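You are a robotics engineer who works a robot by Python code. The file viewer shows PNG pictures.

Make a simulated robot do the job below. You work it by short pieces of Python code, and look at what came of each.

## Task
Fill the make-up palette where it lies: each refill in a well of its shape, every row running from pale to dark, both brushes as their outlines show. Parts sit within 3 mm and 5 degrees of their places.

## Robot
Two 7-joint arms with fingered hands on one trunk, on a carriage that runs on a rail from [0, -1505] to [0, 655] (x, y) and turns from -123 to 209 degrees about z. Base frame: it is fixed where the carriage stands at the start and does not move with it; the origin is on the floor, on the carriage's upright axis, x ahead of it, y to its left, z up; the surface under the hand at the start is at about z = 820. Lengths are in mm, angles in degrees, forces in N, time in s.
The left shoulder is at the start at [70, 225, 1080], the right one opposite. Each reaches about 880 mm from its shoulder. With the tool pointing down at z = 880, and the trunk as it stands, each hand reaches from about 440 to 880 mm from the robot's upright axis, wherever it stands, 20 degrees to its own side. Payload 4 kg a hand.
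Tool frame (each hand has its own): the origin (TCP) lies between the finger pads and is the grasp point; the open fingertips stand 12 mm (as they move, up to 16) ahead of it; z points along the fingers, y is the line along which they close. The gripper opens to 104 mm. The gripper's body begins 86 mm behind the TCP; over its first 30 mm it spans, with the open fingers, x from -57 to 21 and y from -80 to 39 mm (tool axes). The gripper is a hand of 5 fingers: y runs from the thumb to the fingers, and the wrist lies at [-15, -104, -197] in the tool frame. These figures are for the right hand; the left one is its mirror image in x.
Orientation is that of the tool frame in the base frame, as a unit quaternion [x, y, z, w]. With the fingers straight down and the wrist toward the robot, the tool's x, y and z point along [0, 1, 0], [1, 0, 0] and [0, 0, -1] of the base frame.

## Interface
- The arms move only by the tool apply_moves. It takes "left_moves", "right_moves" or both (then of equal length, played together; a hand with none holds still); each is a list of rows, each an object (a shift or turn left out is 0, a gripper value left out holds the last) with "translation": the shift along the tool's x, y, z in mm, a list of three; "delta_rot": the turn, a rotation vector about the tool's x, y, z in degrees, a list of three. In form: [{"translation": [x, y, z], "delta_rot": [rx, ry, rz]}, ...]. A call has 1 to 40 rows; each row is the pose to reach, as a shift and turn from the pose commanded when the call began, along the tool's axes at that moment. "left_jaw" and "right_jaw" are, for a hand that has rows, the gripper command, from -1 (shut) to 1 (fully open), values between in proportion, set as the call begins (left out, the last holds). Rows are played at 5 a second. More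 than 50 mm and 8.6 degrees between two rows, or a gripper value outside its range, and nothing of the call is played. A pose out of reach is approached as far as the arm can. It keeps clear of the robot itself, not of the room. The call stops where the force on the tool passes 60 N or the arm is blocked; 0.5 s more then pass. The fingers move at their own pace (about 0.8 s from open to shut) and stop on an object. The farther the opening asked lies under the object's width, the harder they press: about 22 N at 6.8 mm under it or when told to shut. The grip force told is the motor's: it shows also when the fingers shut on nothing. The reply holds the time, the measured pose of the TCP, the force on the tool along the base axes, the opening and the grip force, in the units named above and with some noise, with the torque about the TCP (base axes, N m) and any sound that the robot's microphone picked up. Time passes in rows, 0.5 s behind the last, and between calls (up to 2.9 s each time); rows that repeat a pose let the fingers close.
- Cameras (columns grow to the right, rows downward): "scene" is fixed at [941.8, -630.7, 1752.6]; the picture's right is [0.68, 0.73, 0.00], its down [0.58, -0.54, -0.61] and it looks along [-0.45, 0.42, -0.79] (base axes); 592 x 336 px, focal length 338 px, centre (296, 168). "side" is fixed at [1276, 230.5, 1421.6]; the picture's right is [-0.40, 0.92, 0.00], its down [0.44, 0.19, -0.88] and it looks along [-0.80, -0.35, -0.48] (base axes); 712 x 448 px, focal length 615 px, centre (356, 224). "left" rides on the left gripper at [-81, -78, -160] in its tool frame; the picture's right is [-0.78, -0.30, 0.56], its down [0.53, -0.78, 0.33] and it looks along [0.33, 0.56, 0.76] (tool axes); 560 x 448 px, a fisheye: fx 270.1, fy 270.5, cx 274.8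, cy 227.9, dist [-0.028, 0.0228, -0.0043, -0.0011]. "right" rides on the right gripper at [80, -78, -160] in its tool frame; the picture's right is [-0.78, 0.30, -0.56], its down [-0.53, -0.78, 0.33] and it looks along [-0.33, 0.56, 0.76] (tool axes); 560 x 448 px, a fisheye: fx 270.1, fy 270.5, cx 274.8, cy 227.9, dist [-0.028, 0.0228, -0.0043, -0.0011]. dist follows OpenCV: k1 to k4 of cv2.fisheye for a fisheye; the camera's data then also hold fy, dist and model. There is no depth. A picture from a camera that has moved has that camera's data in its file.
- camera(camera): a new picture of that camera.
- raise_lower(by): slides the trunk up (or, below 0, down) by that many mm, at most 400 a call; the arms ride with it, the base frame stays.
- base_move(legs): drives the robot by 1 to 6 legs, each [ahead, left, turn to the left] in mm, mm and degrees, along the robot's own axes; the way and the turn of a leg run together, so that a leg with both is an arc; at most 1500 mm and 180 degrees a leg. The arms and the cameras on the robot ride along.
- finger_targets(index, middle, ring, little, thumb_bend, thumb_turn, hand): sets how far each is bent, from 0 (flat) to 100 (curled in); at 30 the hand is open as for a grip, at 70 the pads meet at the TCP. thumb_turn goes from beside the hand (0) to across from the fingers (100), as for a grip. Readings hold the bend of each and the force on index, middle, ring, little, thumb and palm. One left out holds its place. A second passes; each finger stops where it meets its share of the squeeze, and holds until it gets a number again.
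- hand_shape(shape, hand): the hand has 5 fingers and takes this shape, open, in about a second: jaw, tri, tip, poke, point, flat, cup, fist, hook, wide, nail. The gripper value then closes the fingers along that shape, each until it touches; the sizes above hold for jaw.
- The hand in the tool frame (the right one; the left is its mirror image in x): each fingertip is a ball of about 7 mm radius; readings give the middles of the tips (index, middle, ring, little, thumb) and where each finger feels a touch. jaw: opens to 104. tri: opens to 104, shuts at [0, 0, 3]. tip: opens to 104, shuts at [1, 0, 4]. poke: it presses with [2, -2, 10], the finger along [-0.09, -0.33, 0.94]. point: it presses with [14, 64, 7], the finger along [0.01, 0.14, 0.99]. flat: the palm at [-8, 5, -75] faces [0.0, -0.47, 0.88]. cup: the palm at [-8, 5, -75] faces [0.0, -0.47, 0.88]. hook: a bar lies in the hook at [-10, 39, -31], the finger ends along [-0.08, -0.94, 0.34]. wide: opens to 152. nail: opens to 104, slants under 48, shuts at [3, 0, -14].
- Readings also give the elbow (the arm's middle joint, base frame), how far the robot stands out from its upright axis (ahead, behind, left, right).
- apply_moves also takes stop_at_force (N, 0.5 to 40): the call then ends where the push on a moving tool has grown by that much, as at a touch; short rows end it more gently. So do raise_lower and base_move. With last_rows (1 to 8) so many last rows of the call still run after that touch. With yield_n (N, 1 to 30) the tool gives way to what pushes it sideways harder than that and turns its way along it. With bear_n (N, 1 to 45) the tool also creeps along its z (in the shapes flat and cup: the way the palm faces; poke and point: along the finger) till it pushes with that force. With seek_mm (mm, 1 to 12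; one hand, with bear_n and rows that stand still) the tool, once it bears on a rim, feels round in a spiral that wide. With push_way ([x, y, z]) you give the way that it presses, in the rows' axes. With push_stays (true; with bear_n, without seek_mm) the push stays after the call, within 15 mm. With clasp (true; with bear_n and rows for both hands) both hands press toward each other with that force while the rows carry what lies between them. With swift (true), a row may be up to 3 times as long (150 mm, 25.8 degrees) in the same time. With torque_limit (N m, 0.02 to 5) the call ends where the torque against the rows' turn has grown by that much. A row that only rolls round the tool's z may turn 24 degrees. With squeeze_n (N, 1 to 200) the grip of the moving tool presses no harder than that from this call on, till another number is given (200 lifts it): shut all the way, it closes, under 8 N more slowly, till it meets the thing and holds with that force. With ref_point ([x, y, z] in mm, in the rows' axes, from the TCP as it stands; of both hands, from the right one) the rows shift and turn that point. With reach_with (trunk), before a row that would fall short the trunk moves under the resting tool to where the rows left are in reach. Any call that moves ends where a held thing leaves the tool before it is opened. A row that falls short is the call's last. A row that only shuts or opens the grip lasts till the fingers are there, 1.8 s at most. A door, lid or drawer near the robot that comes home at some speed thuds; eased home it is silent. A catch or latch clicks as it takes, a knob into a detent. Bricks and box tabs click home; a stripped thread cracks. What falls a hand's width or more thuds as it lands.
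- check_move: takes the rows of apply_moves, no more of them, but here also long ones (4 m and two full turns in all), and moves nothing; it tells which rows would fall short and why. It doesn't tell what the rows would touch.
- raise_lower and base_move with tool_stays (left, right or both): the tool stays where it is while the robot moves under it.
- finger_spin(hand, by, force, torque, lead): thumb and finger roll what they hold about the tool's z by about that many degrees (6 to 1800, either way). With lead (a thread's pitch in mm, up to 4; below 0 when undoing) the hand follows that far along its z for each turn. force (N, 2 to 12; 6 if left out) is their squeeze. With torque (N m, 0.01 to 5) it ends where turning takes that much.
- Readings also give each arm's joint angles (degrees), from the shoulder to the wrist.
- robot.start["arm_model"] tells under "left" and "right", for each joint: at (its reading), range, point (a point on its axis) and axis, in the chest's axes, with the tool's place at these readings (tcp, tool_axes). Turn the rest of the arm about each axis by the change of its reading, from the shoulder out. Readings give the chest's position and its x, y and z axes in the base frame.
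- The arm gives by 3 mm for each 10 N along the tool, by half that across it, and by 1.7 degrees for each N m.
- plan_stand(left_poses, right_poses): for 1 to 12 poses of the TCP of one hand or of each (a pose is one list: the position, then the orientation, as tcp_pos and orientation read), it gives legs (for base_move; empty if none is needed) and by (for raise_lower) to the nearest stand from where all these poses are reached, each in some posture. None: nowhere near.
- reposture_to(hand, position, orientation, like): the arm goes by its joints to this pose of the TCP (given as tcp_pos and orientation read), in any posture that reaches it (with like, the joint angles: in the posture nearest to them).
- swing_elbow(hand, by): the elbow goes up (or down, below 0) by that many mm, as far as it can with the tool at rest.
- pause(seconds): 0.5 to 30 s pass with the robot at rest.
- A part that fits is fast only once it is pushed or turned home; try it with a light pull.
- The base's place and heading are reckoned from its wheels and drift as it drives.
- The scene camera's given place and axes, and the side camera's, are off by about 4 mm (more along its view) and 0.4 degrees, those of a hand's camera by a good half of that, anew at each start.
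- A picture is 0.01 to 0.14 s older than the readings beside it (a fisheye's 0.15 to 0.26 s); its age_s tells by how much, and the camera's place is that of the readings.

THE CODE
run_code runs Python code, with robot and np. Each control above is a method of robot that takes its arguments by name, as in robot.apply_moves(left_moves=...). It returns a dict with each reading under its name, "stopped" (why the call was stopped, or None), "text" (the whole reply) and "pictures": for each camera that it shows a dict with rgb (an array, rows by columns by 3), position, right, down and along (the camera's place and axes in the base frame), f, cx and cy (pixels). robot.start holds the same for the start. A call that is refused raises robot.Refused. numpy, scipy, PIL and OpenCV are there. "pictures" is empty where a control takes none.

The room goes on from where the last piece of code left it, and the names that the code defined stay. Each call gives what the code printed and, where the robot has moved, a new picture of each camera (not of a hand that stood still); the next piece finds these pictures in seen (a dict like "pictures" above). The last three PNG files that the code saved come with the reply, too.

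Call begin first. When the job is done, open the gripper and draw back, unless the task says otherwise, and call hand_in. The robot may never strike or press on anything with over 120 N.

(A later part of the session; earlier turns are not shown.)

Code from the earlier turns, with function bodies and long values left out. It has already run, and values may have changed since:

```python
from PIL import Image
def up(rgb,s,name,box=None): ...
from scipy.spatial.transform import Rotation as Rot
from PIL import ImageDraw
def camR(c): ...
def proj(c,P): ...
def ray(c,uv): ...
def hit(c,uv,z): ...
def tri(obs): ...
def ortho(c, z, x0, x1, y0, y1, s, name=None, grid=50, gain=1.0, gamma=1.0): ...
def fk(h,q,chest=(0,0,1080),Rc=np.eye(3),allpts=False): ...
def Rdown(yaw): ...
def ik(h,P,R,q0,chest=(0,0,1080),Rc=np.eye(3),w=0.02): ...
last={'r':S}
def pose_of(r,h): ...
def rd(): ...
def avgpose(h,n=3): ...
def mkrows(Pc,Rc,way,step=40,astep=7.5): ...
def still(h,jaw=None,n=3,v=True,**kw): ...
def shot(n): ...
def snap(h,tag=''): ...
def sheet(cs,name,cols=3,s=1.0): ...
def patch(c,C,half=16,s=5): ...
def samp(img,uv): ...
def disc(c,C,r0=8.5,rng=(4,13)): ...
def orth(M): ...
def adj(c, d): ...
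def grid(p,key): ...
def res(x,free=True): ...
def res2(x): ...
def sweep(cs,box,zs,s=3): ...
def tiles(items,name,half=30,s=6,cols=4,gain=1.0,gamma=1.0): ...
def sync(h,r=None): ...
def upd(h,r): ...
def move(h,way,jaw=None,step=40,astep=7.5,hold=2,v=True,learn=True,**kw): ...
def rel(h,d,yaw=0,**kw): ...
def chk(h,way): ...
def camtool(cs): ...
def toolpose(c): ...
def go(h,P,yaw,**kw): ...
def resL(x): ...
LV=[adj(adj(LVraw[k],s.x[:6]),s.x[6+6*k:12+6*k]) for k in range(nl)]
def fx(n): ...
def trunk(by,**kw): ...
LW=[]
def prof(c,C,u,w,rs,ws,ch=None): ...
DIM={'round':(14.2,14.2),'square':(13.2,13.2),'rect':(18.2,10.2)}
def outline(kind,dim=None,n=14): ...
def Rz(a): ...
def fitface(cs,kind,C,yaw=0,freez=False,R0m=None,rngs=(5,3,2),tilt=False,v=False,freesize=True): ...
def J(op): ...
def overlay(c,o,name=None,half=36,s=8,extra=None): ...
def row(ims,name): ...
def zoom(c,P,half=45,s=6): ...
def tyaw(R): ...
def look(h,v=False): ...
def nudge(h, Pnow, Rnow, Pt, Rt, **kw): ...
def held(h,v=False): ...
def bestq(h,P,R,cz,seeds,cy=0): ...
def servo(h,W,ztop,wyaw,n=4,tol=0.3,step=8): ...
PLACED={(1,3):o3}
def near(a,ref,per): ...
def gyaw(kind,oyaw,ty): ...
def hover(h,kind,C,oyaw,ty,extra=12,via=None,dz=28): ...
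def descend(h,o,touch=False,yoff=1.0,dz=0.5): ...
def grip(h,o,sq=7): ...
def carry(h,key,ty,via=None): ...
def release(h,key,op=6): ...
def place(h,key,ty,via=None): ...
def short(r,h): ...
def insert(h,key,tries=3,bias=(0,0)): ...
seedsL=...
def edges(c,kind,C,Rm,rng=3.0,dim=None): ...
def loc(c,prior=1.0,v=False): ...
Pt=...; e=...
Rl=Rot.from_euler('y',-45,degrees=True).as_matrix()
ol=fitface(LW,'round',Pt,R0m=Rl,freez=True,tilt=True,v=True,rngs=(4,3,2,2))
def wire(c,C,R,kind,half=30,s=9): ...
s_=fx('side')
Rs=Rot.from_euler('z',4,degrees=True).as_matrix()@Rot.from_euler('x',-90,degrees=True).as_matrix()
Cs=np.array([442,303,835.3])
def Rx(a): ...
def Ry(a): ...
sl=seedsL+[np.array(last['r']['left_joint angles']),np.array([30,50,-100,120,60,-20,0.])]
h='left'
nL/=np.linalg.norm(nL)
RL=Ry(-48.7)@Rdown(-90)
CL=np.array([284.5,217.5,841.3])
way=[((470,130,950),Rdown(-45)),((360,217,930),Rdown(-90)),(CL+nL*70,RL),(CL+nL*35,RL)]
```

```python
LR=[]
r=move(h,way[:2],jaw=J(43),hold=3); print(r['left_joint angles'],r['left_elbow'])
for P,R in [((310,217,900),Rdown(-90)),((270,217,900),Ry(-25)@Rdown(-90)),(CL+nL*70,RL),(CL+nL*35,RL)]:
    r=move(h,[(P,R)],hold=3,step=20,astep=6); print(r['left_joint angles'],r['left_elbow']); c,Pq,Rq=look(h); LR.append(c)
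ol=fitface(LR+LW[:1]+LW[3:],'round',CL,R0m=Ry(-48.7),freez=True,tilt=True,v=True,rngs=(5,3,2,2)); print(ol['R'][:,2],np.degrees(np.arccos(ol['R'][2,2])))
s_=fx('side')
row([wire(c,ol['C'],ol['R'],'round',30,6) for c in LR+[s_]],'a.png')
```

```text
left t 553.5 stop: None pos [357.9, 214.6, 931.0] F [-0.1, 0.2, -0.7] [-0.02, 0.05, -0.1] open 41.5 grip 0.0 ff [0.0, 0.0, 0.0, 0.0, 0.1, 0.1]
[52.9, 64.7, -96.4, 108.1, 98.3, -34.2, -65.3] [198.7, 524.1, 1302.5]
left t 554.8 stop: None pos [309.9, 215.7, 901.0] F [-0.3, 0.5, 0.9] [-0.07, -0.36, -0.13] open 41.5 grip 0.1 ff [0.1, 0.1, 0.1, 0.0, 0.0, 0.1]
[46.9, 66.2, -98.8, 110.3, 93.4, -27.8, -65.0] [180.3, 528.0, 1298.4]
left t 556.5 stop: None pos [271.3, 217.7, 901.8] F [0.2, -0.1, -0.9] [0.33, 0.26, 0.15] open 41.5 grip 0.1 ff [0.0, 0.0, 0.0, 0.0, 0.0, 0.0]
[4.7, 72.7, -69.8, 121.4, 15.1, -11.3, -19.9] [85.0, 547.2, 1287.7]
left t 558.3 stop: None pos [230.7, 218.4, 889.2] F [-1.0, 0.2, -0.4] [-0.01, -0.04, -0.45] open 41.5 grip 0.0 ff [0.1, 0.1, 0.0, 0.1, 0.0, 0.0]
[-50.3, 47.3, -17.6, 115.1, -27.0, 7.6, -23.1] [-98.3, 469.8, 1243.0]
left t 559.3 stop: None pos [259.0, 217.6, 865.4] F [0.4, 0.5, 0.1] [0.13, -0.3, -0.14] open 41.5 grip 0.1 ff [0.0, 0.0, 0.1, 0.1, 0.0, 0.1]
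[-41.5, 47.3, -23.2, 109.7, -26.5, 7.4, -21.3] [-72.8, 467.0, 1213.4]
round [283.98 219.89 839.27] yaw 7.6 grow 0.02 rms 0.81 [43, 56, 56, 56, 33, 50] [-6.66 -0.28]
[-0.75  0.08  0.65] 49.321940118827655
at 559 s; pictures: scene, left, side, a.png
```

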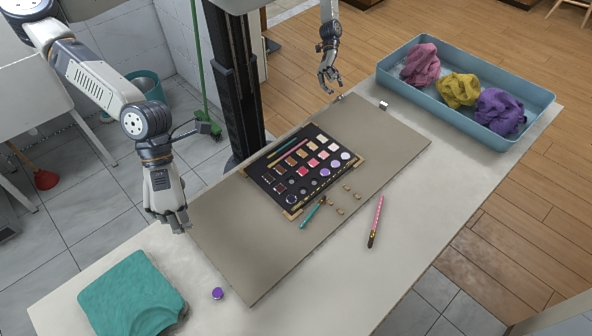

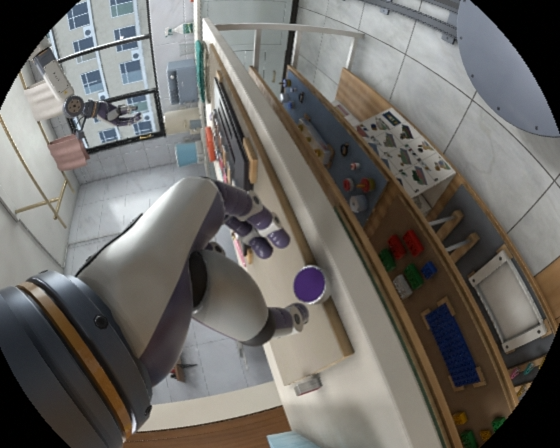

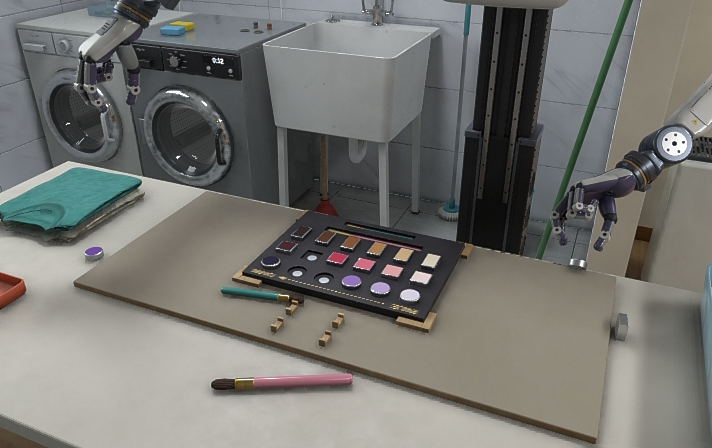

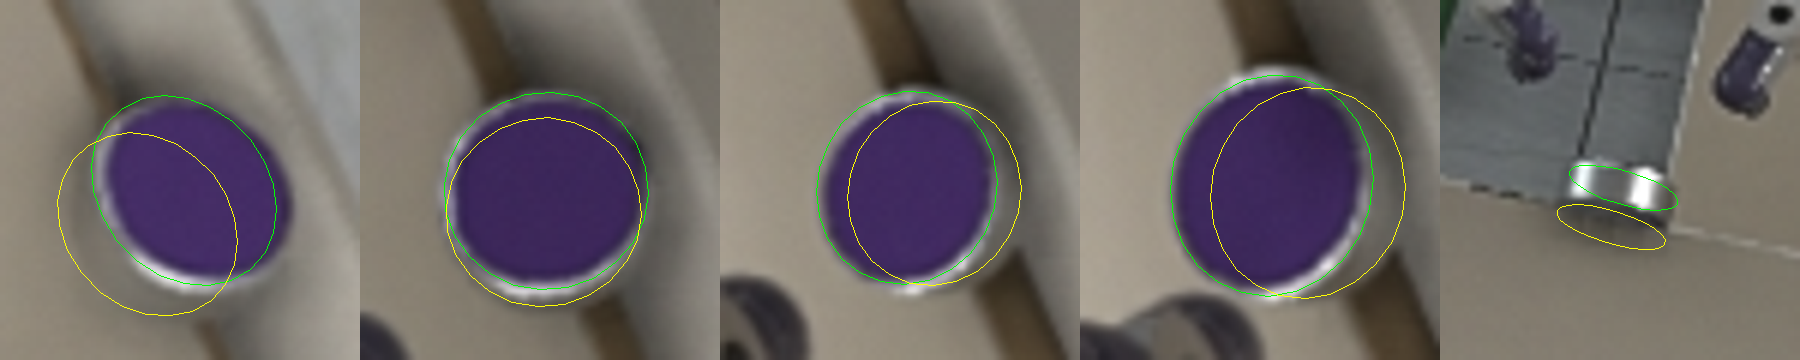

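```python
def fitfree(cs,C,R0m,kind='round',grow=0.15,tilt=False):
    keep=DIM[kind]; DIM[kind]=(keep[0]+grow,keep[1]+grow)
    try: o=fitface(cs,kind,C,R0m=R0m,freez=True,tilt=tilt,v=True,rngs=(5,3,2,2),freesize=False)
    finally: DIM[kind]=keep
    return o
Pq,Rq=toolpose(LR[-1])
for cs in [LR[-1:],LR[-2:],LR[-3:]]:
    o=fitfree(cs,ol['C'],Ry(-49)); print('   in tool',Rq.T@(o['C']-Pq))
o=fitfree(LR[-3:],ol['C'],Ry(-49),tilt=True); print(o['R'][:,2])
o=fitfree(LR[-2:],ol['C'],Ry(-49))
nudge(h,Pq,Rq,o['C']+nL*20-RL@np.array([0,-0.7,0]),RL,step=5,hold=3,stop_at_force=2)
c,Pq,Rq=look(h); LR.append(c)
for cs in [LR[-1:],LR[-3:]]:
    o=fitfree(cs,o['C'],Ry(-49)); print('   in tool',Rq.T@(o['C']-Pq))
s_=fx('side'); row([zoom(c,o['C'],70,4),zoom(s_,o['C'],50,5.6)],'a.png')
```

```text
round [284.39 219.36 839.4 ] yaw -0.0 grow -0.00 rms 0.22 [56] 
   in tool [-2.44 -2.68 36.62]
round [282.46 220.56 839.96] yaw -0.0 grow -0.00 rms 0.42 [56, 56] 
   in tool [-3.3  -3.88 34.8 ]
round [284.18 219.96 839.38] yaw 0.0 grow 0.00 rms 0.43 [56, 56, 56] 
   in tool [-2.6  -3.28 36.49]
round [284.13 220.02 839.39] yaw 3.1 grow 0.00 rms 0.43 [56, 56, 56] [-2.84  2.17]
[-0.73  0.03  0.68]
round [282.46 220.56 839.96] yaw -0.0 grow -0.00 rms 0.42 [56, 56] 
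left t 560.9 stop: None pos [266.7, 221.3, 855.1] F [-0.4, -0.3, 0.6] [0.12, 0.1, -0.02] open 41.5 grip 0.1 ff [0.1, 0.0, 0.0, 0.0, 0.0, 0.0]
round [284.28 218.92 839.66] yaw 0.0 grow -0.00 rms 0.26 [56] 
   in tool [ 0.46 -0.1  22.09]
round [281.82 220.43 840.31] yaw -0.0 grow -0.00 rms 0.52 [56, 56, 56] 
   in tool [-0.68 -1.61 19.81]
at 561 s; pictures: scene, left, side, a.png
```

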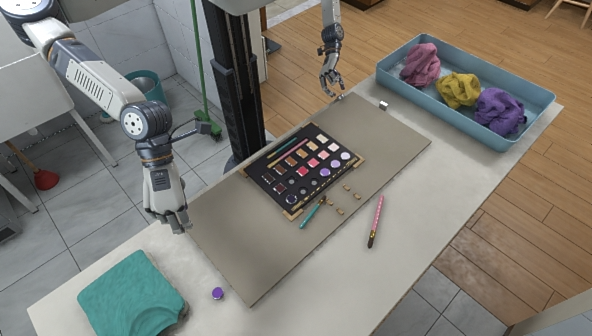

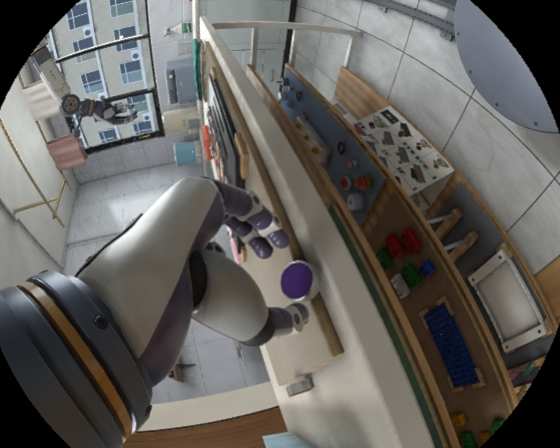

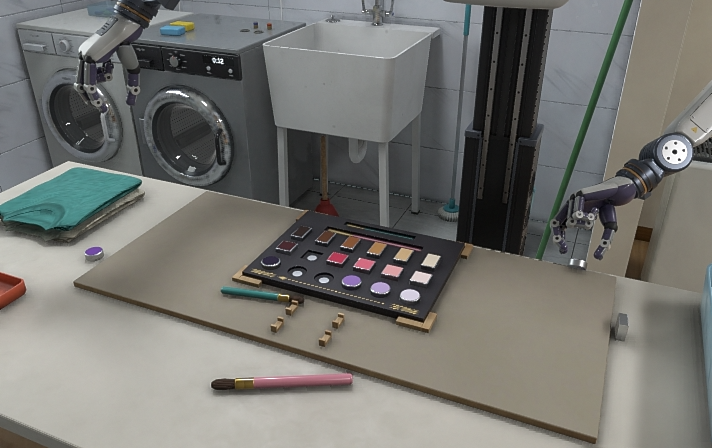

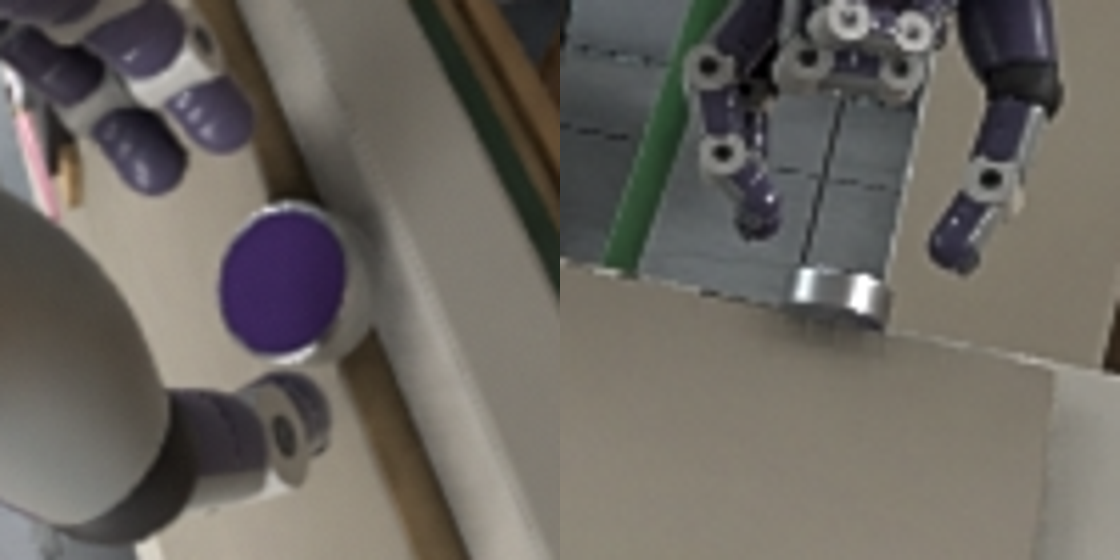

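```python
Cf=Pq+Rq@np.array([0,-0.7,21.1])
r=rel(h,Rq@np.array([0,0,12]),step=3,hold=2,stop_at_force=2,learn=False)
c,Pq,Rq=look(h); o=fitfree([c],Cf,Ry(-49)); l=Rq.T@(o['C']-Pq); print('   in tool',l)
r=rel(h,Rq@np.array([l[0]*0.7,(l[1]+0.7)*0.7,9.3]),step=1.2,hold=2,stop_at_force=2,learn=False)
c,Pq,Rq=look(h); o=fitfree([c],Cf,Ry(-49)); l=Rq.T@(o['C']-Pq); print('   in tool',l,Pq)
s_=fx('side'); row([zoom(c,o['C'],56,5),zoom(s_,o['C'],40,7)],'a.png')
```

```text
left t 562.3 stop: None pos [276.1, 221.5, 844.9] F [-0.2, 0.6, -0.1] [-0.3, 0.22, -0.04] open 41.5 grip 0.0 ff [0.0, 0.1, 0.0, 0.0, 0.1, 0.1]
round [284.3  220.97 839.23] yaw 0.0 grow -0.00 rms 0.25 [56] 
   in tool [ 0.76 -0.03  9.6 ]
left t 564.5 stop: None pos [283.8, 220.0, 839.2] F [-1.2, -0.3, 0.1] [-0.22, 0.42, -0.51] open 41.5 grip 0.0 ff [0.1, 0.1, 0.0, 0.0, 0.0, 0.0]
round [284.73 220.87 839.28] yaw -0.0 grow -0.00 rms 0.26 [56] 
   in tool [ 0.66  0.31 -0.4 ] [284.6  221.18 838.52]
at 565 s; pictures: scene, left, side, a.png
```

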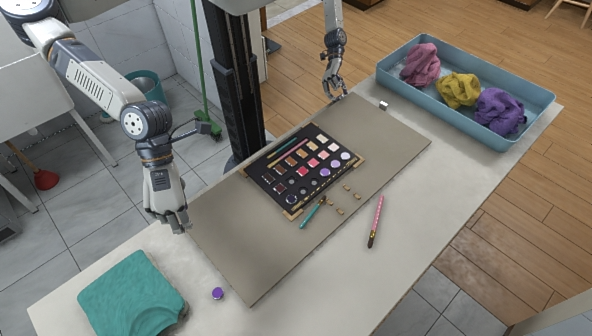

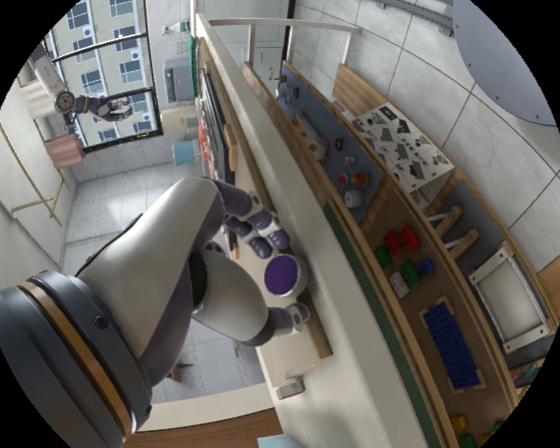

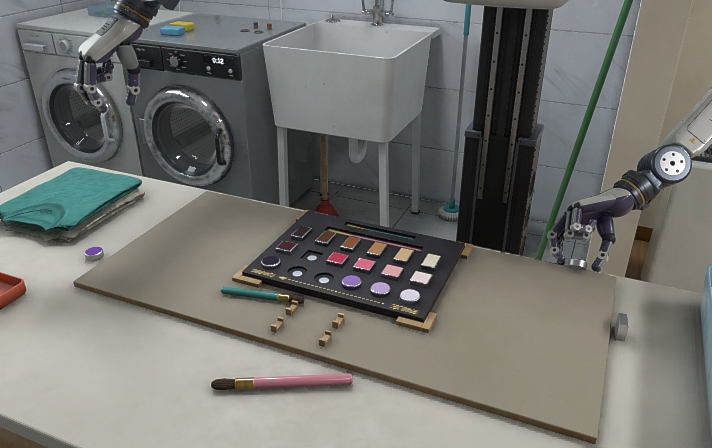

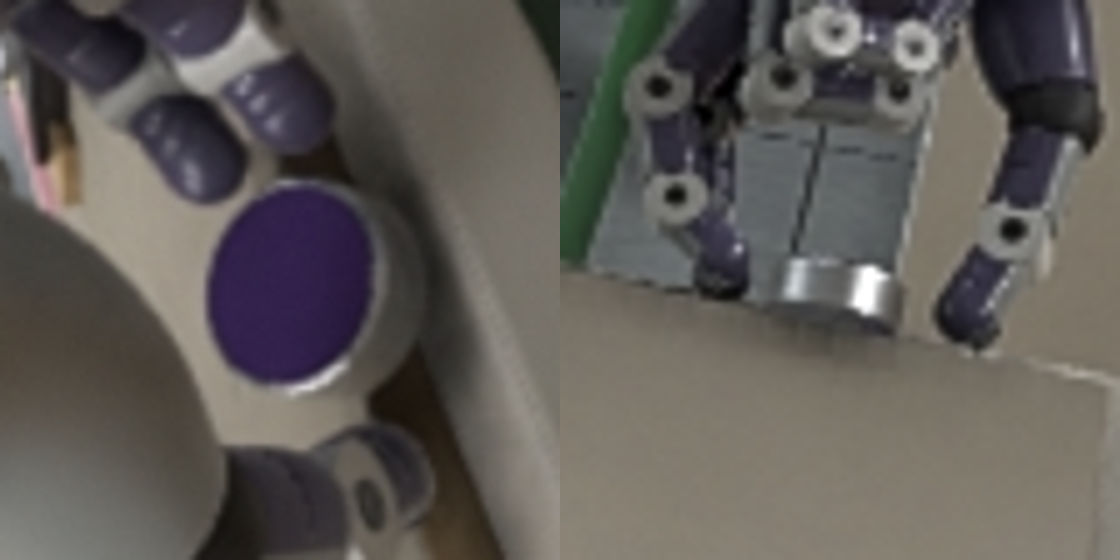

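```python
r=still(h,-1,n=8,squeeze_n=7)
c,Pq,Rq=look(h); o=fitfree([c],o['C'],Ry(-49)); l=Rq.T@(o['C']-Pq); print('   in tool',l,Pq)
ims=[zoom(c,o['C'],56,5),zoom(fx('side'),o['C'],40,7)]
if 22<r['left_opening']<31 and r['left_finger forces'][4]>3:
    r=rel(h,(-1,0,6),step=2,hold=1); r=rel(h,(12,0,16),step=5,hold=2)
    ims.append(zoom(fx('side'),r['left_tcp_pos'],40,7))
row(ims,'a.png')
```

```text
left t 567.1 stop: None pos [283.8, 220.1, 839.1] F [-0.5, 0.0, -0.3] [0.13, -0.02, 0.15] open 25.5 grip 7.1 ff [3.1, 3.4, 0.0, 0.0, 6.7, 0.1]
round [286.35 220.09 838.75] yaw -0.0 grow -0.00 rms 0.39 [56] 
   in tool [1.35 1.2  1.28] [284.49 221.3  838.58]
left t 568.6 stop: None pos [282.8, 220.3, 845.7] F [0.3, -0.6, -0.4] None open 25.5 grip 7.0 ff [3.2, 3.5, 0.0, 0.0, 6.7, 0.0]
left t 569.8 stop: None pos [294.9, 220.6, 861.1] F [-0.3, 1.2, -0.5] [0.07, -0.04, -0.14] open 25.5 grip 7.3 ff [3.1, 3.5, 0.0, 0.1, 6.7, 0.0]
at 570 s; pictures: scene, left, side, a.png
```

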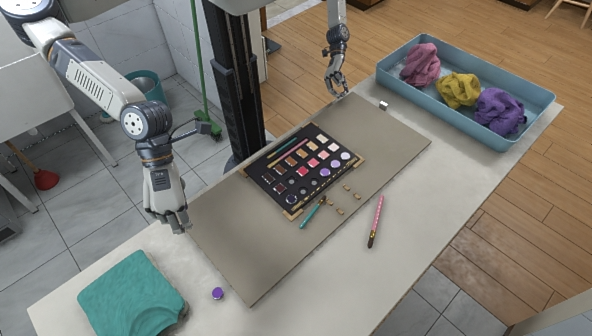

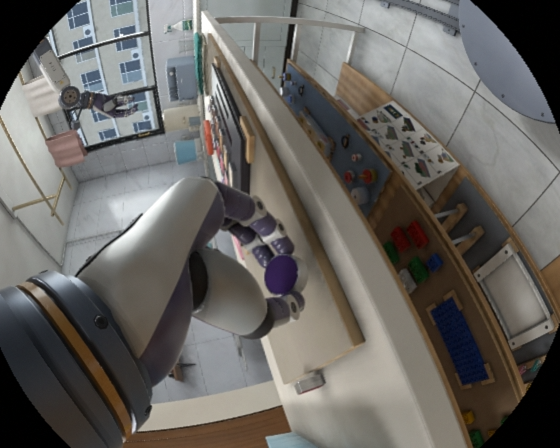

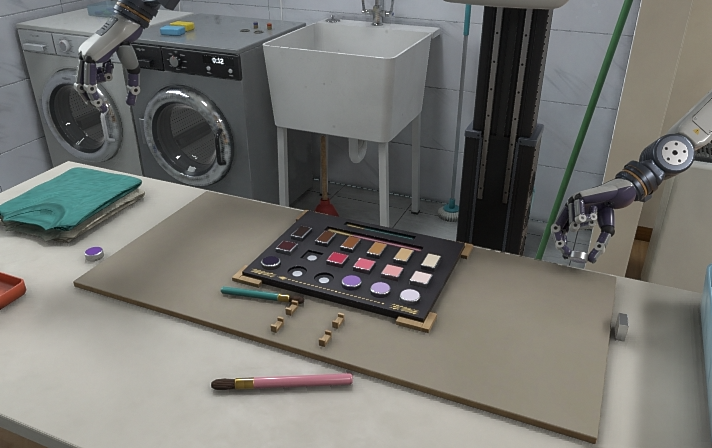

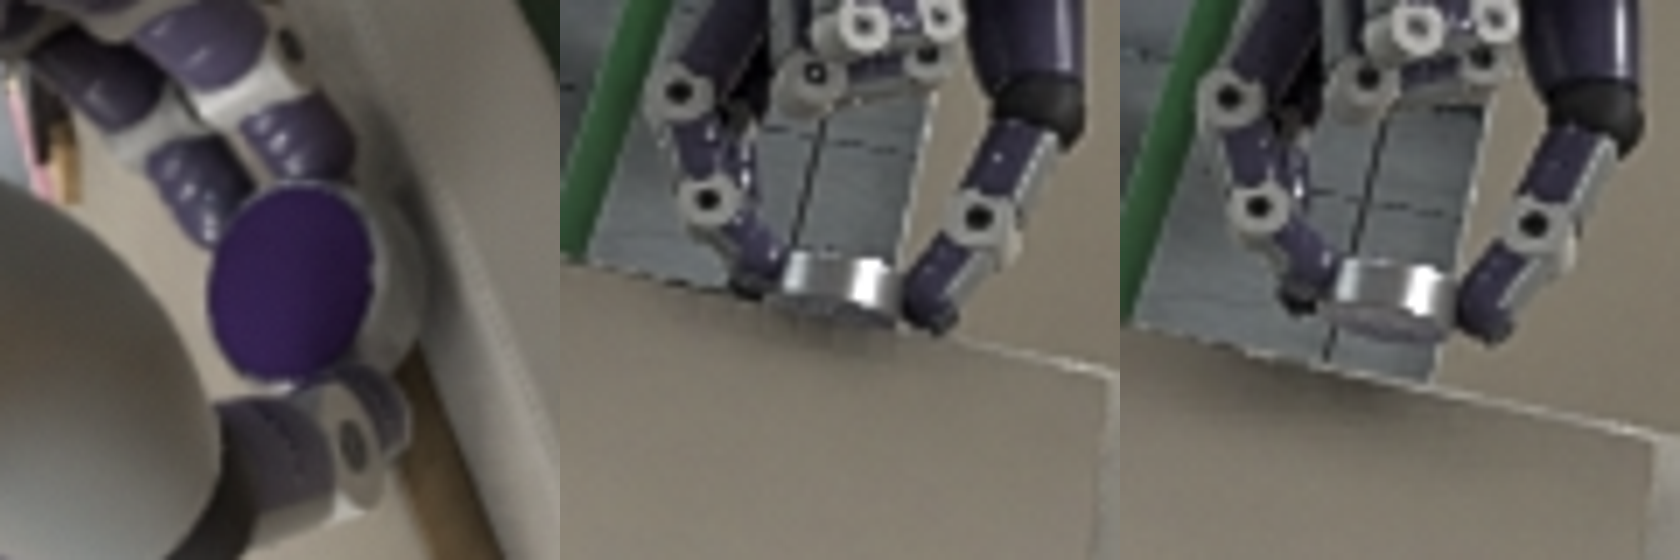

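```python
way=[((330,215,900),RL),((420,190,910),Ry(-20)@Rdown(-90)),((500,130,900),Rdown(-70)),((560,90,880),Rdown(-50))]
t=chk(h,way+[((560,90,844),Rdown(-50))]); print(t)
if t.startswith('every'):
    r=move(h,way,step=30,astep=6,hold=3); print(r['left_joint angles'],r['left_elbow'])
    c,Pq,Rq=look(h); s_=fx('side'); o=fitface([c,s_],'round',Pq,0,freez=True,tilt=True,v=True); print(Rq.T@(o['C']-Pq))
    row([zoom(c,o['C'],56,5),zoom(s_,o['C'],40,7)],'a.png')
```

```text
every row is in reach
left t 573.8 stop: None pos [560.0, 91.9, 880.9] F [0.5, 0.7, -0.7] [0.55, 0.57, -0.25] open 22.7 grip 7.3 ff [3.8, 3.2, 0.0, 0.0, 6.7, 0.1]
[65.2, 29.8, -111.0, 75.4, 63.2, -17.0, 14.1] [343.1, 379.2, 1272.2]
round [559.48  89.83 881.59] yaw -0.0 grow -0.06 rms 0.51 [56, 38] [-3.07  0.74]
[-0.56 -0.56 -1.92]
at 574 s; pictures: scene, left, side, a.png
```

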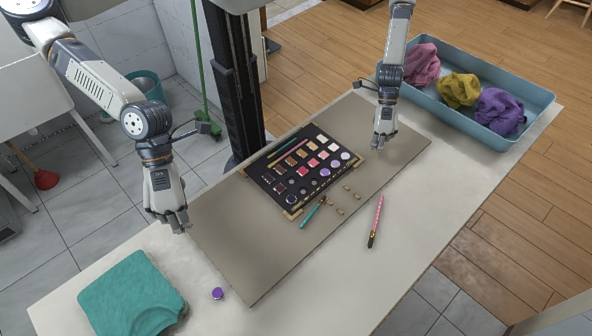

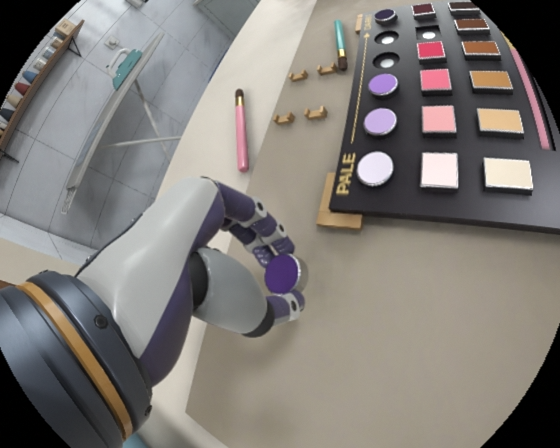

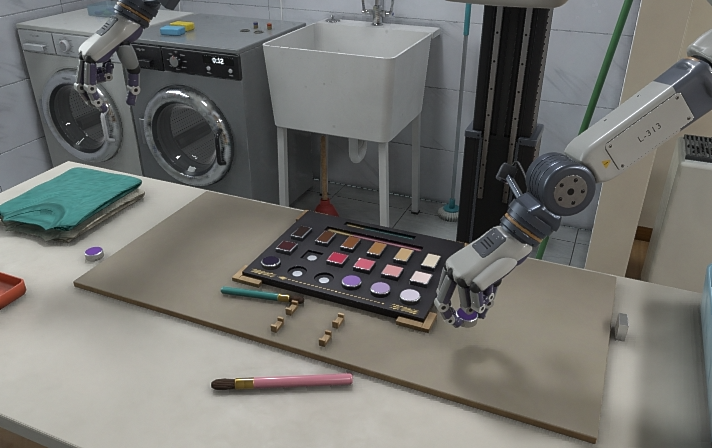

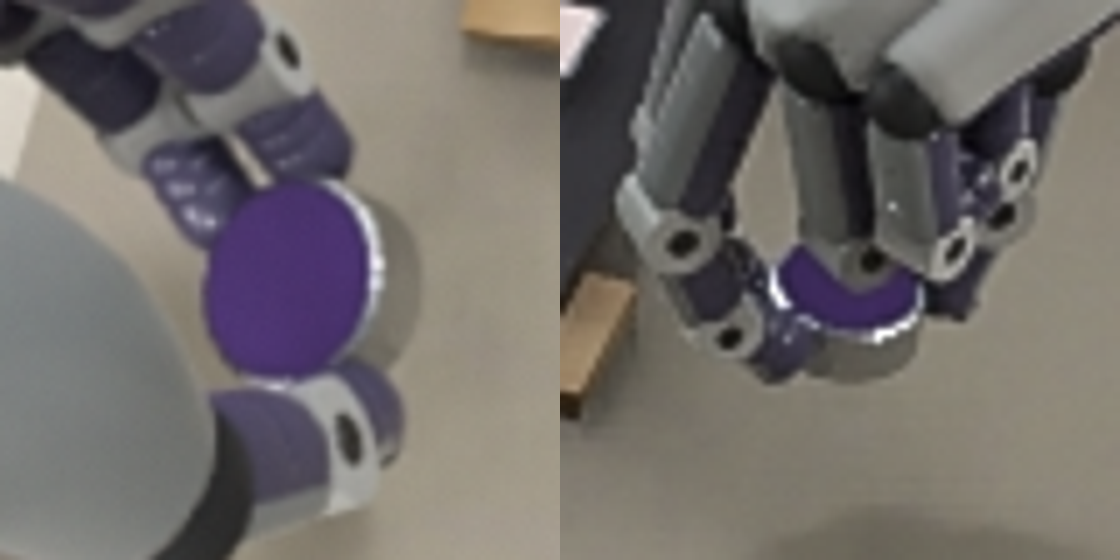

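```python
rel(h,(0,0,-27),step=9,hold=1,v=False)
r=rel(h,(0,0,-12),step=1,hold=0,stop_at_force=2)
r=still(h,J(42),n=4)
rel(h,(0,0,12),step=4,hold=0,v=False); r=rel(h,(0,0,40),step=15,hold=3,v=False)
c,Pq,Rq=look(h); odp=fitface([c],'round',(560,90,846.3),0,v=True,rngs=(6,3,2))
r=go(h,(470,200,930),-10,hold=3)
s_=fx('side'); sc=fx('scene')
def colour(c,C,r=7):
    a=np.linspace(-r,r,7); P=np.array(C)+np.array([(x,y,0) for x in a for y in a]); return np.median(samp(c['rgb'].astype(np.float32),proj(c,P)),0)
for cc in (s_,sc): print('dark purple',colour(cc,odp['C'],5),'violet',colour(cc,(588.3,-592.8,834.4),5),'medium',colour(cc,PLACED[(0,2)]['C'],5),'navy',colour(cc,PLACED[(0,5)]['C'],5))
```

```text
left t 577.6 stop: stopped in row 11 (left hand): the force on the tool changed by as muc pos [560.6, 90.9, 844.5] F [0.5, -1.1, 0.3] None open 22.7 grip 6.7 ff [3.8, 3.5, 0.1, 0.0, 7.0, 0.1]
left t 579.5 stop: None pos [560.6, 90.9, 844.2] F [0.1, -0.7, 0.2] [0.0, 0.04, 0.27] open 40.6 grip 0.1 ff [0.0, 0.1, 0.0, 0.1, 0.0, 0.0]
round [559.47  88.9  846.3 ] yaw -0.0 grow 0.22 rms 0.18 [56] 
left t 583.7 stop: None pos [468.8, 199.8, 931.5] F [0.0, 0.0, 0.5] [-0.44, 0.47, 0.44] open 40.6 grip 0.1 ff [0.0, 0.0, 0.1, 0.0, 0.1, 0.0]
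dark purple [ 68.42  45.58 104.16] violet [113.96  75.32 164.39] medium [138.65 107.61 176.32] navy [48.26 42.73 63.92]
dark purple [ 65.66  45.43 101.2 ] violet [113.23  74.46 165.02] medium [138.74 108.98 178.88] navy [48.7  42.61 64.82]
at 584 s; pictures: scene, left, side
```

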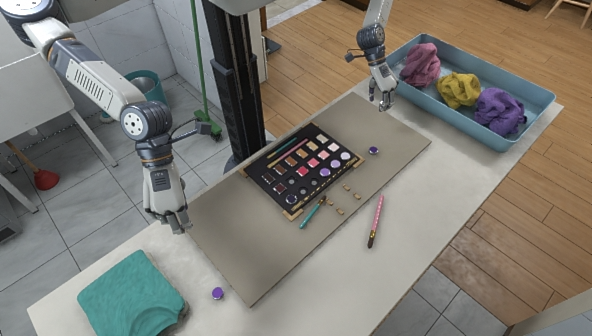

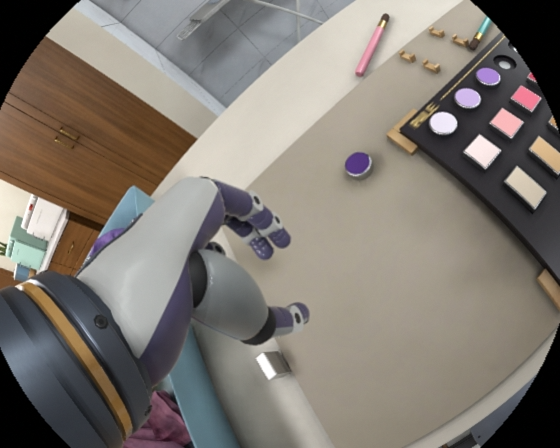

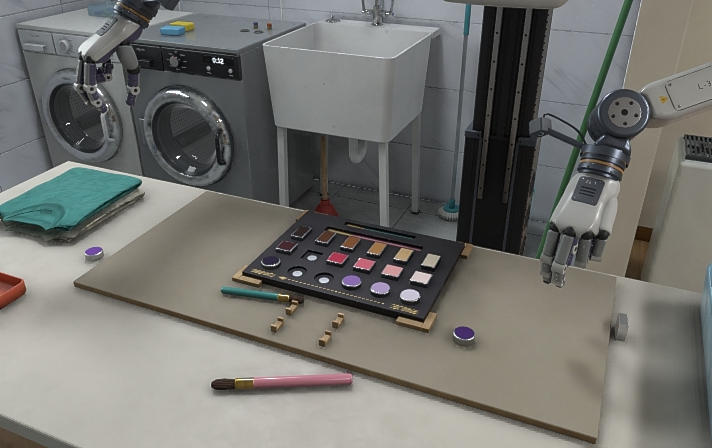

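```python
last['r']=robot.hand_shape(shape='tip',hand='left')
still(h,J(44),n=4,v=False)
LS=[]
RS=Rz(4)@Rx(-18)@Rdown(0); Gs=np.array([440.5,298.5,836])
for P,R in [((440,280,910),Rdown(4)),(Gs-RS[:,2]*45,RS)]:
    r=go(h,P,R,hold=3,step=20); print(r['left_joint angles'],r['left_elbow']); c,Pq,Rq=look(h); LS.append(c)
s_=fx('side'); sc=fx('scene')
Cs=np.array([440.3,305,835.4])
row([wire(c,Cs,Rs,'square',26,8) for c in LS+[LW[2],s_]],'b.png')
print(r['left_fingertips'])
```

```text
left t 588.6 stop: None pos [438.2, 279.2, 909.4] F [0.6, 0.5, -0.5] [0.18, -0.04, -0.02] open 44.0 grip 0.0 ff [0.1, 0.1, 0.0, 0.1, 0.0, 0.1]
[34.0, 62.1, -80.9, 111.4, 6.5, -51.9, 85.1] [170.4, 515.9, 1260.1]
left t 589.9 stop: None pos [439.5, 313.1, 877.1] F [-0.2, 0.0, -0.3] [0.04, 0.11, -0.22] open 44.0 grip 0.0 ff [0.1, 0.1, 0.0, 0.0, 0.0, 0.0]
[26.3, 66.8, -76.3, 98.8, 3.3, -19.9, 96.0] [140.8, 530.7, 1272.7]
[[0.4, 28.8, 3.8], [9.1, -4.5, -47.0], [24.3, -7.3, -54.3], [36.1, -7.7, -60.9], [0.1, -29.9, 3.8]]
at 590 s; pictures: scene, left, side, b.png
```

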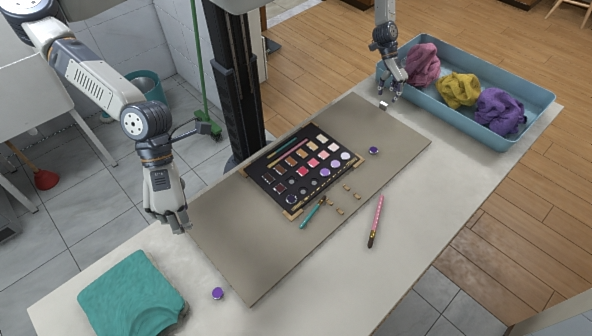

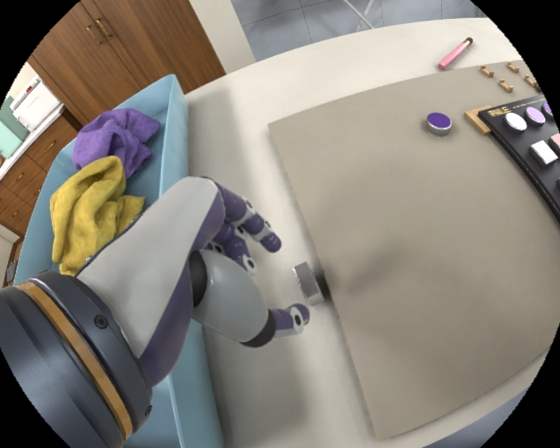

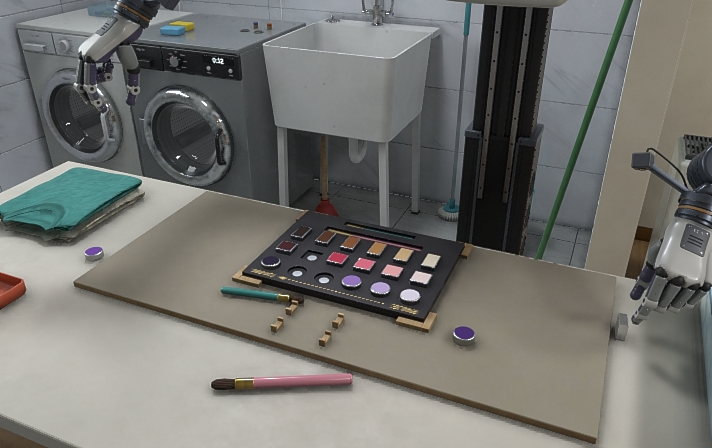

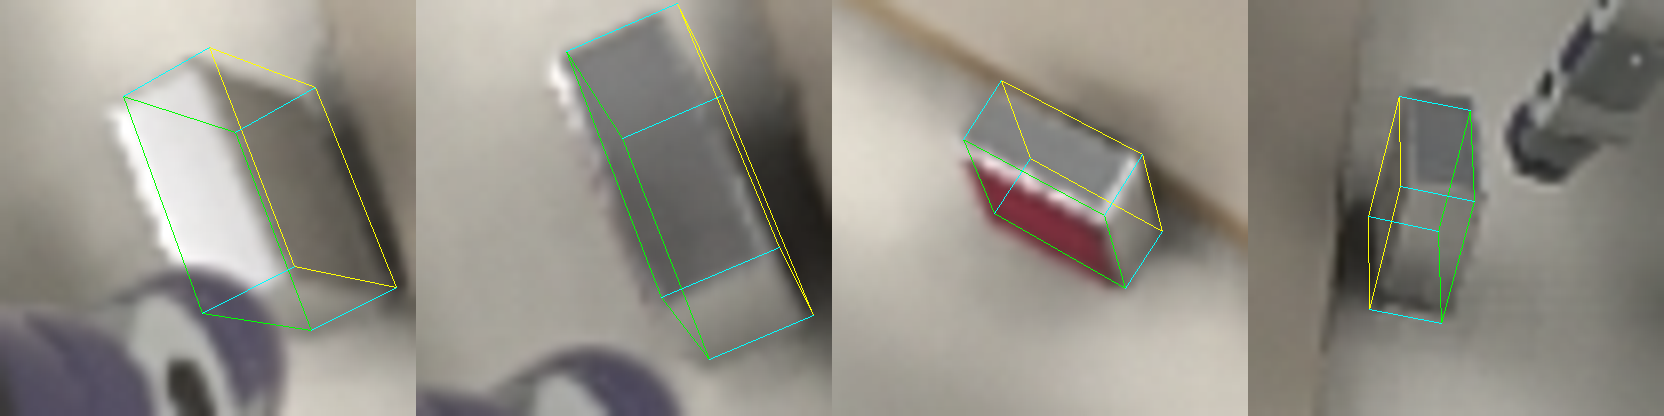

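```python
Cs=np.array([440.3,307,835.4]); Gs=np.array([440.3,301,835.6]); T=Gs-RS@np.array([0,-1.0,3.8])
nudge(h,Pq,Rq,T-RS[:,2]*22,RS,step=6,hold=3,stop_at_force=2)
c,Pq,Rq=look(h); im1=wire(c,Cs,Rs,'square',42,6)
r=nudge(h,Pq,Rq,T,RS,step=2.5,hold=3,stop_at_force=2)
c,Pq,Rq=look(h); print(Pq,T); s_=fx('side')
row([im1,wire(c,Cs,Rs,'square',42,6),wire(s_,Cs,Rs,'square',28,9)],'b.png')
```

```text
left t 591.5 stop: None pos [441.1, 309.0, 859.8] F [0.6, -0.3, 0.5] [-0.06, -0.27, -0.42] open 44.0 grip 0.0 ff [0.0, 0.1, 0.1, 0.1, 0.0, 0.1]
left t 594.1 stop: None pos [439.8, 302.5, 840.0] F [-0.8, 0.2, -0.2] [0.1, 0.23, -0.25] open 44.0 grip 0.0 ff [0.0, 0.0, 0.0, 0.0, 0.1, 0.0]
[440.76 302.26 840.2 ] [441.22 302.24 839.21]
at 594 s; pictures: scene, left, side, b.png
```

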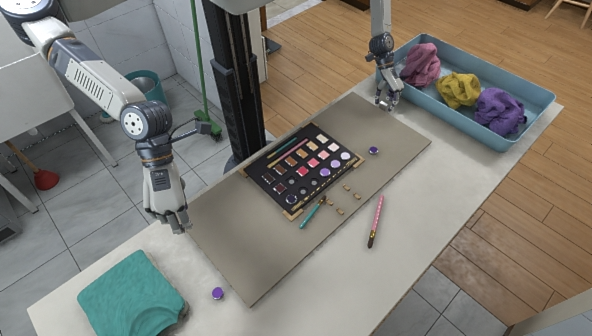

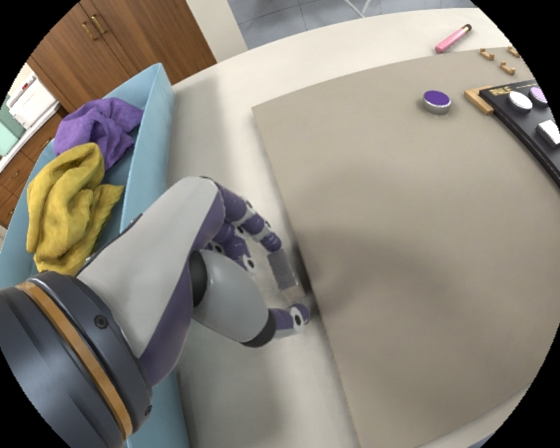

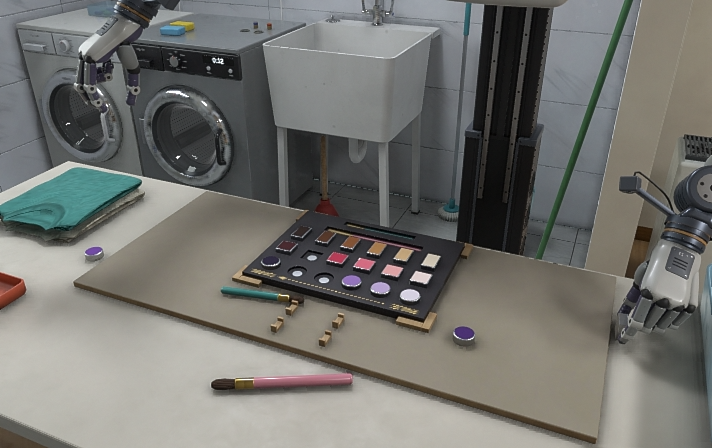

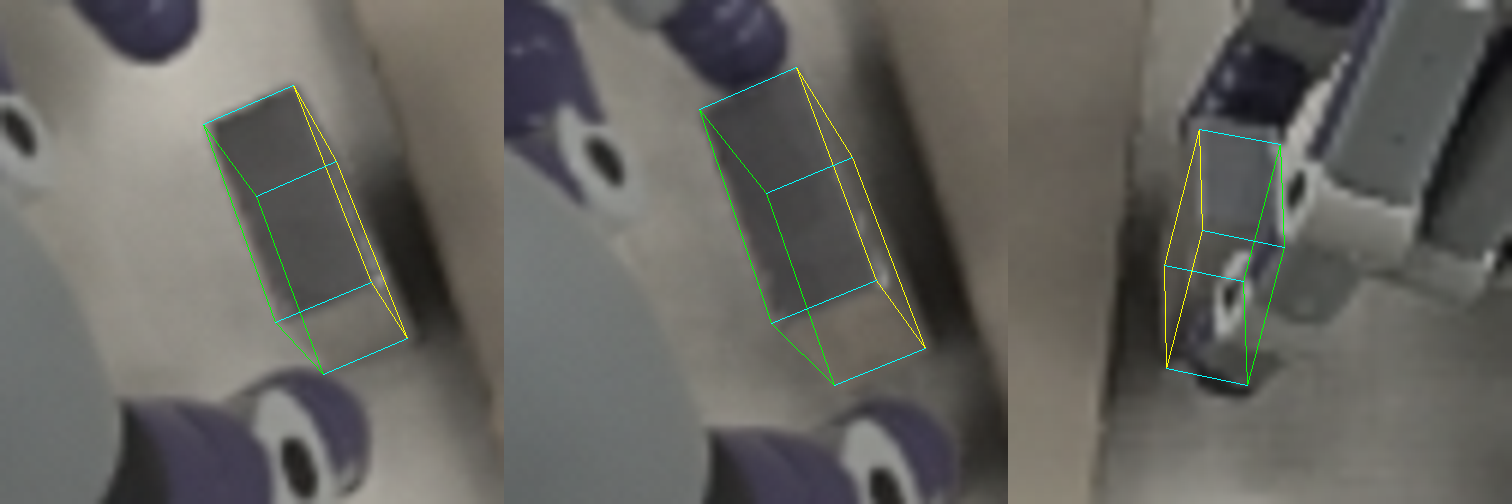

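```python
r=still(h,-1,n=8,squeeze_n=6); print(r['left_fingertips'])
c,Pq,Rq=look(h); ims=[wire(c,Cs,Rs,'square',42,6)]
Cin=Rq.T@(Cs-Pq); Rin=Rq.T@Rs
if 22<r['left_opening']<31 and r['left_finger forces'][4]>3:
    rel(h,(0,0,10),step=4,hold=0,v=False); r=rel(h,(0,-5,40),step=10,hold=3)
    c,Pq,Rq=look(h); ims+=[wire(c,Pq+Rq@Cin,Rq@Rin,'square',42,6),wire(fx('side'),Pq+Rq@Cin,Rq@Rin,'square',28,9)]
row(ims,'b.png')
```

```text
left t 596.7 stop: None pos [439.8, 302.5, 840.0] F [-0.4, 0.1, -0.2] [0.06, -0.05, -0.03] open 28.0 grip 6.2 ff [5.2, 0.1, 0.1, 0.0, 5.2, 0.0]
[[-0.2, 19.0, 3.2], [7.6, -2.1, -59.4], [26.0, -4.5, -65.2], [36.7, -5.5, -70.3], [-0.2, -20.9, 3.5]]
left t 599.3 stop: None pos [440.6, 297.9, 888.6] F [-0.9, -1.0, 0.1] [-0.17, 0.28, -0.17] open 26.4 grip 5.3 ff [5.1, 0.1, 0.0, 0.0, 5.1, 0.0]
at 599 s; pictures: scene, left, side, b.png
```

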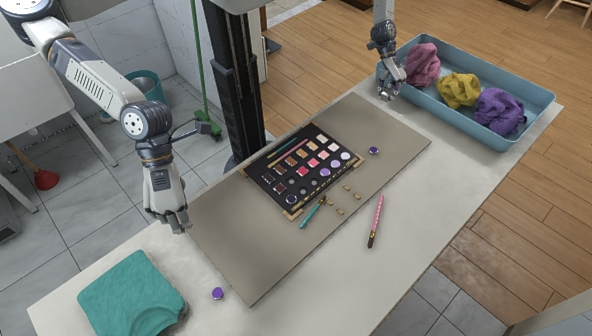

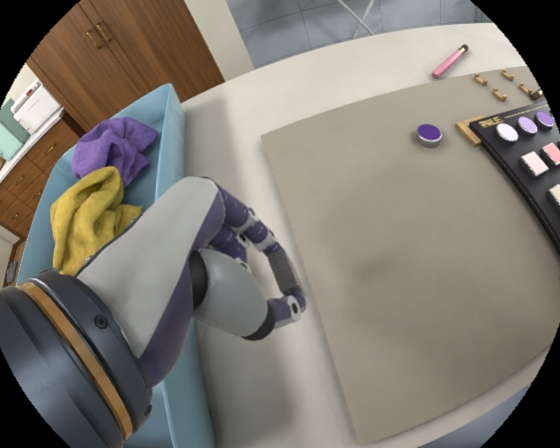

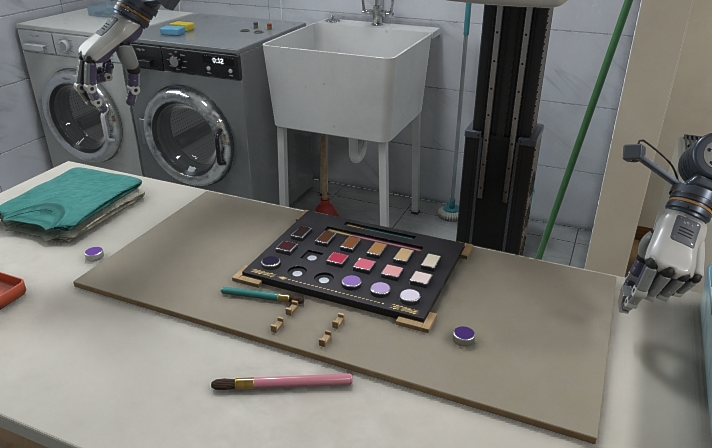

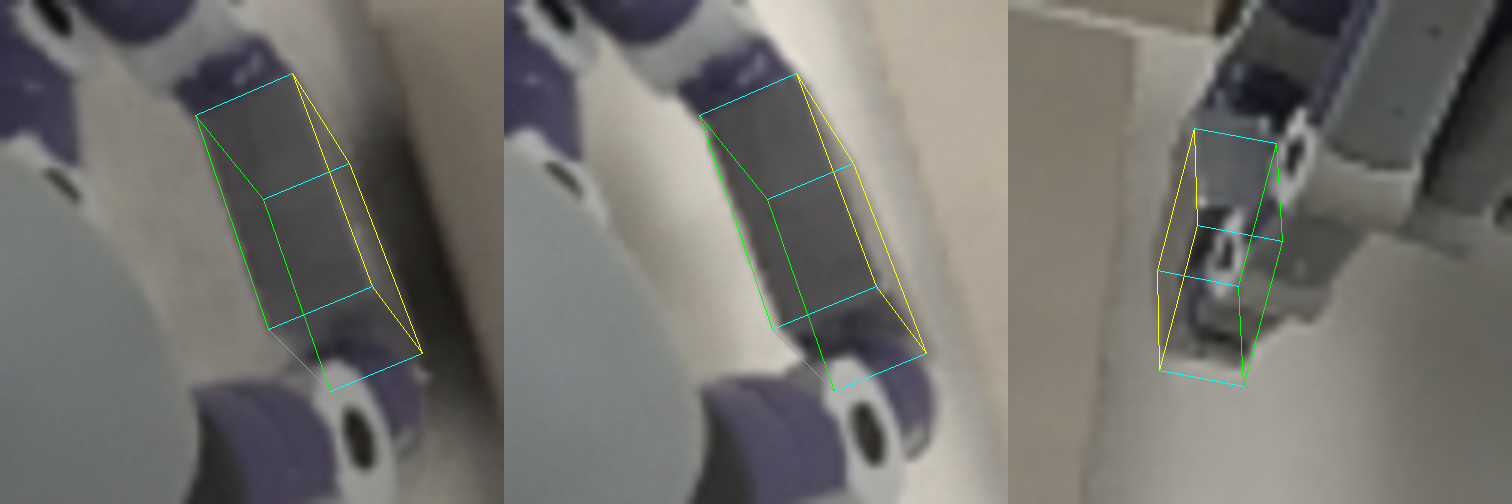

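```python
RP=Rz(-90)@Rx(52)@Rdown(0)
way=[((440,230,910),Rdown(-10)),((430,150,910),Rdown(-70)),((420,125,900),Rz(-90)@Rx(25)@Rdown(0)),((420,125,870),RP)]
t=chk(h,way+[((418,125,840),RP)]); print(t)
if t.startswith('every'):
    r=move(h,way,step=30,astep=6,hold=3); print(r['left_joint angles'],r['left_elbow'])
    c,Pq,Rq=look(h); s_=fx('side')
    o=fitface([s_],'square',Pq+Rq@Cin,R0m=Rq@Rin,freez=False,tilt=True,v=True); print(o['R'][:,2],Pq+Rq@Cin,(Rq@Rin)[:,2],c['position'])
    row([wire(c,Pq+Rq@Cin,Rq@Rin,'square',42,6),wire(s_,Pq+Rq@Cin,Rq@Rin,'square',28,9)],'b.png')
```

```text
every row is in reach
left t 605.2 stop: None pos [419.2, 125.3, 869.8] F [-0.3, 0.2, -0.2] [-0.12, 0.12, -0.18] open 27.0 grip 5.4 ff [5.1, 0.0, 0.1, 0.0, 5.1, 0.1]
[7.2, 45.9, -63.5, 100.8, -43.1, -11.5, 13.0] [109.2, 459.1, 1162.8]
square [423.45 124.49 873.13] yaw -89.7 grow -0.37 rms 0.45 [56] [-1.64  0.54]
[0.35 0.03 0.94] [425.26 124.94 873.13] [0.34 0.   0.94] [244.3  203.2  906.25]
at 605 s; pictures: scene, left, side, b.png
```

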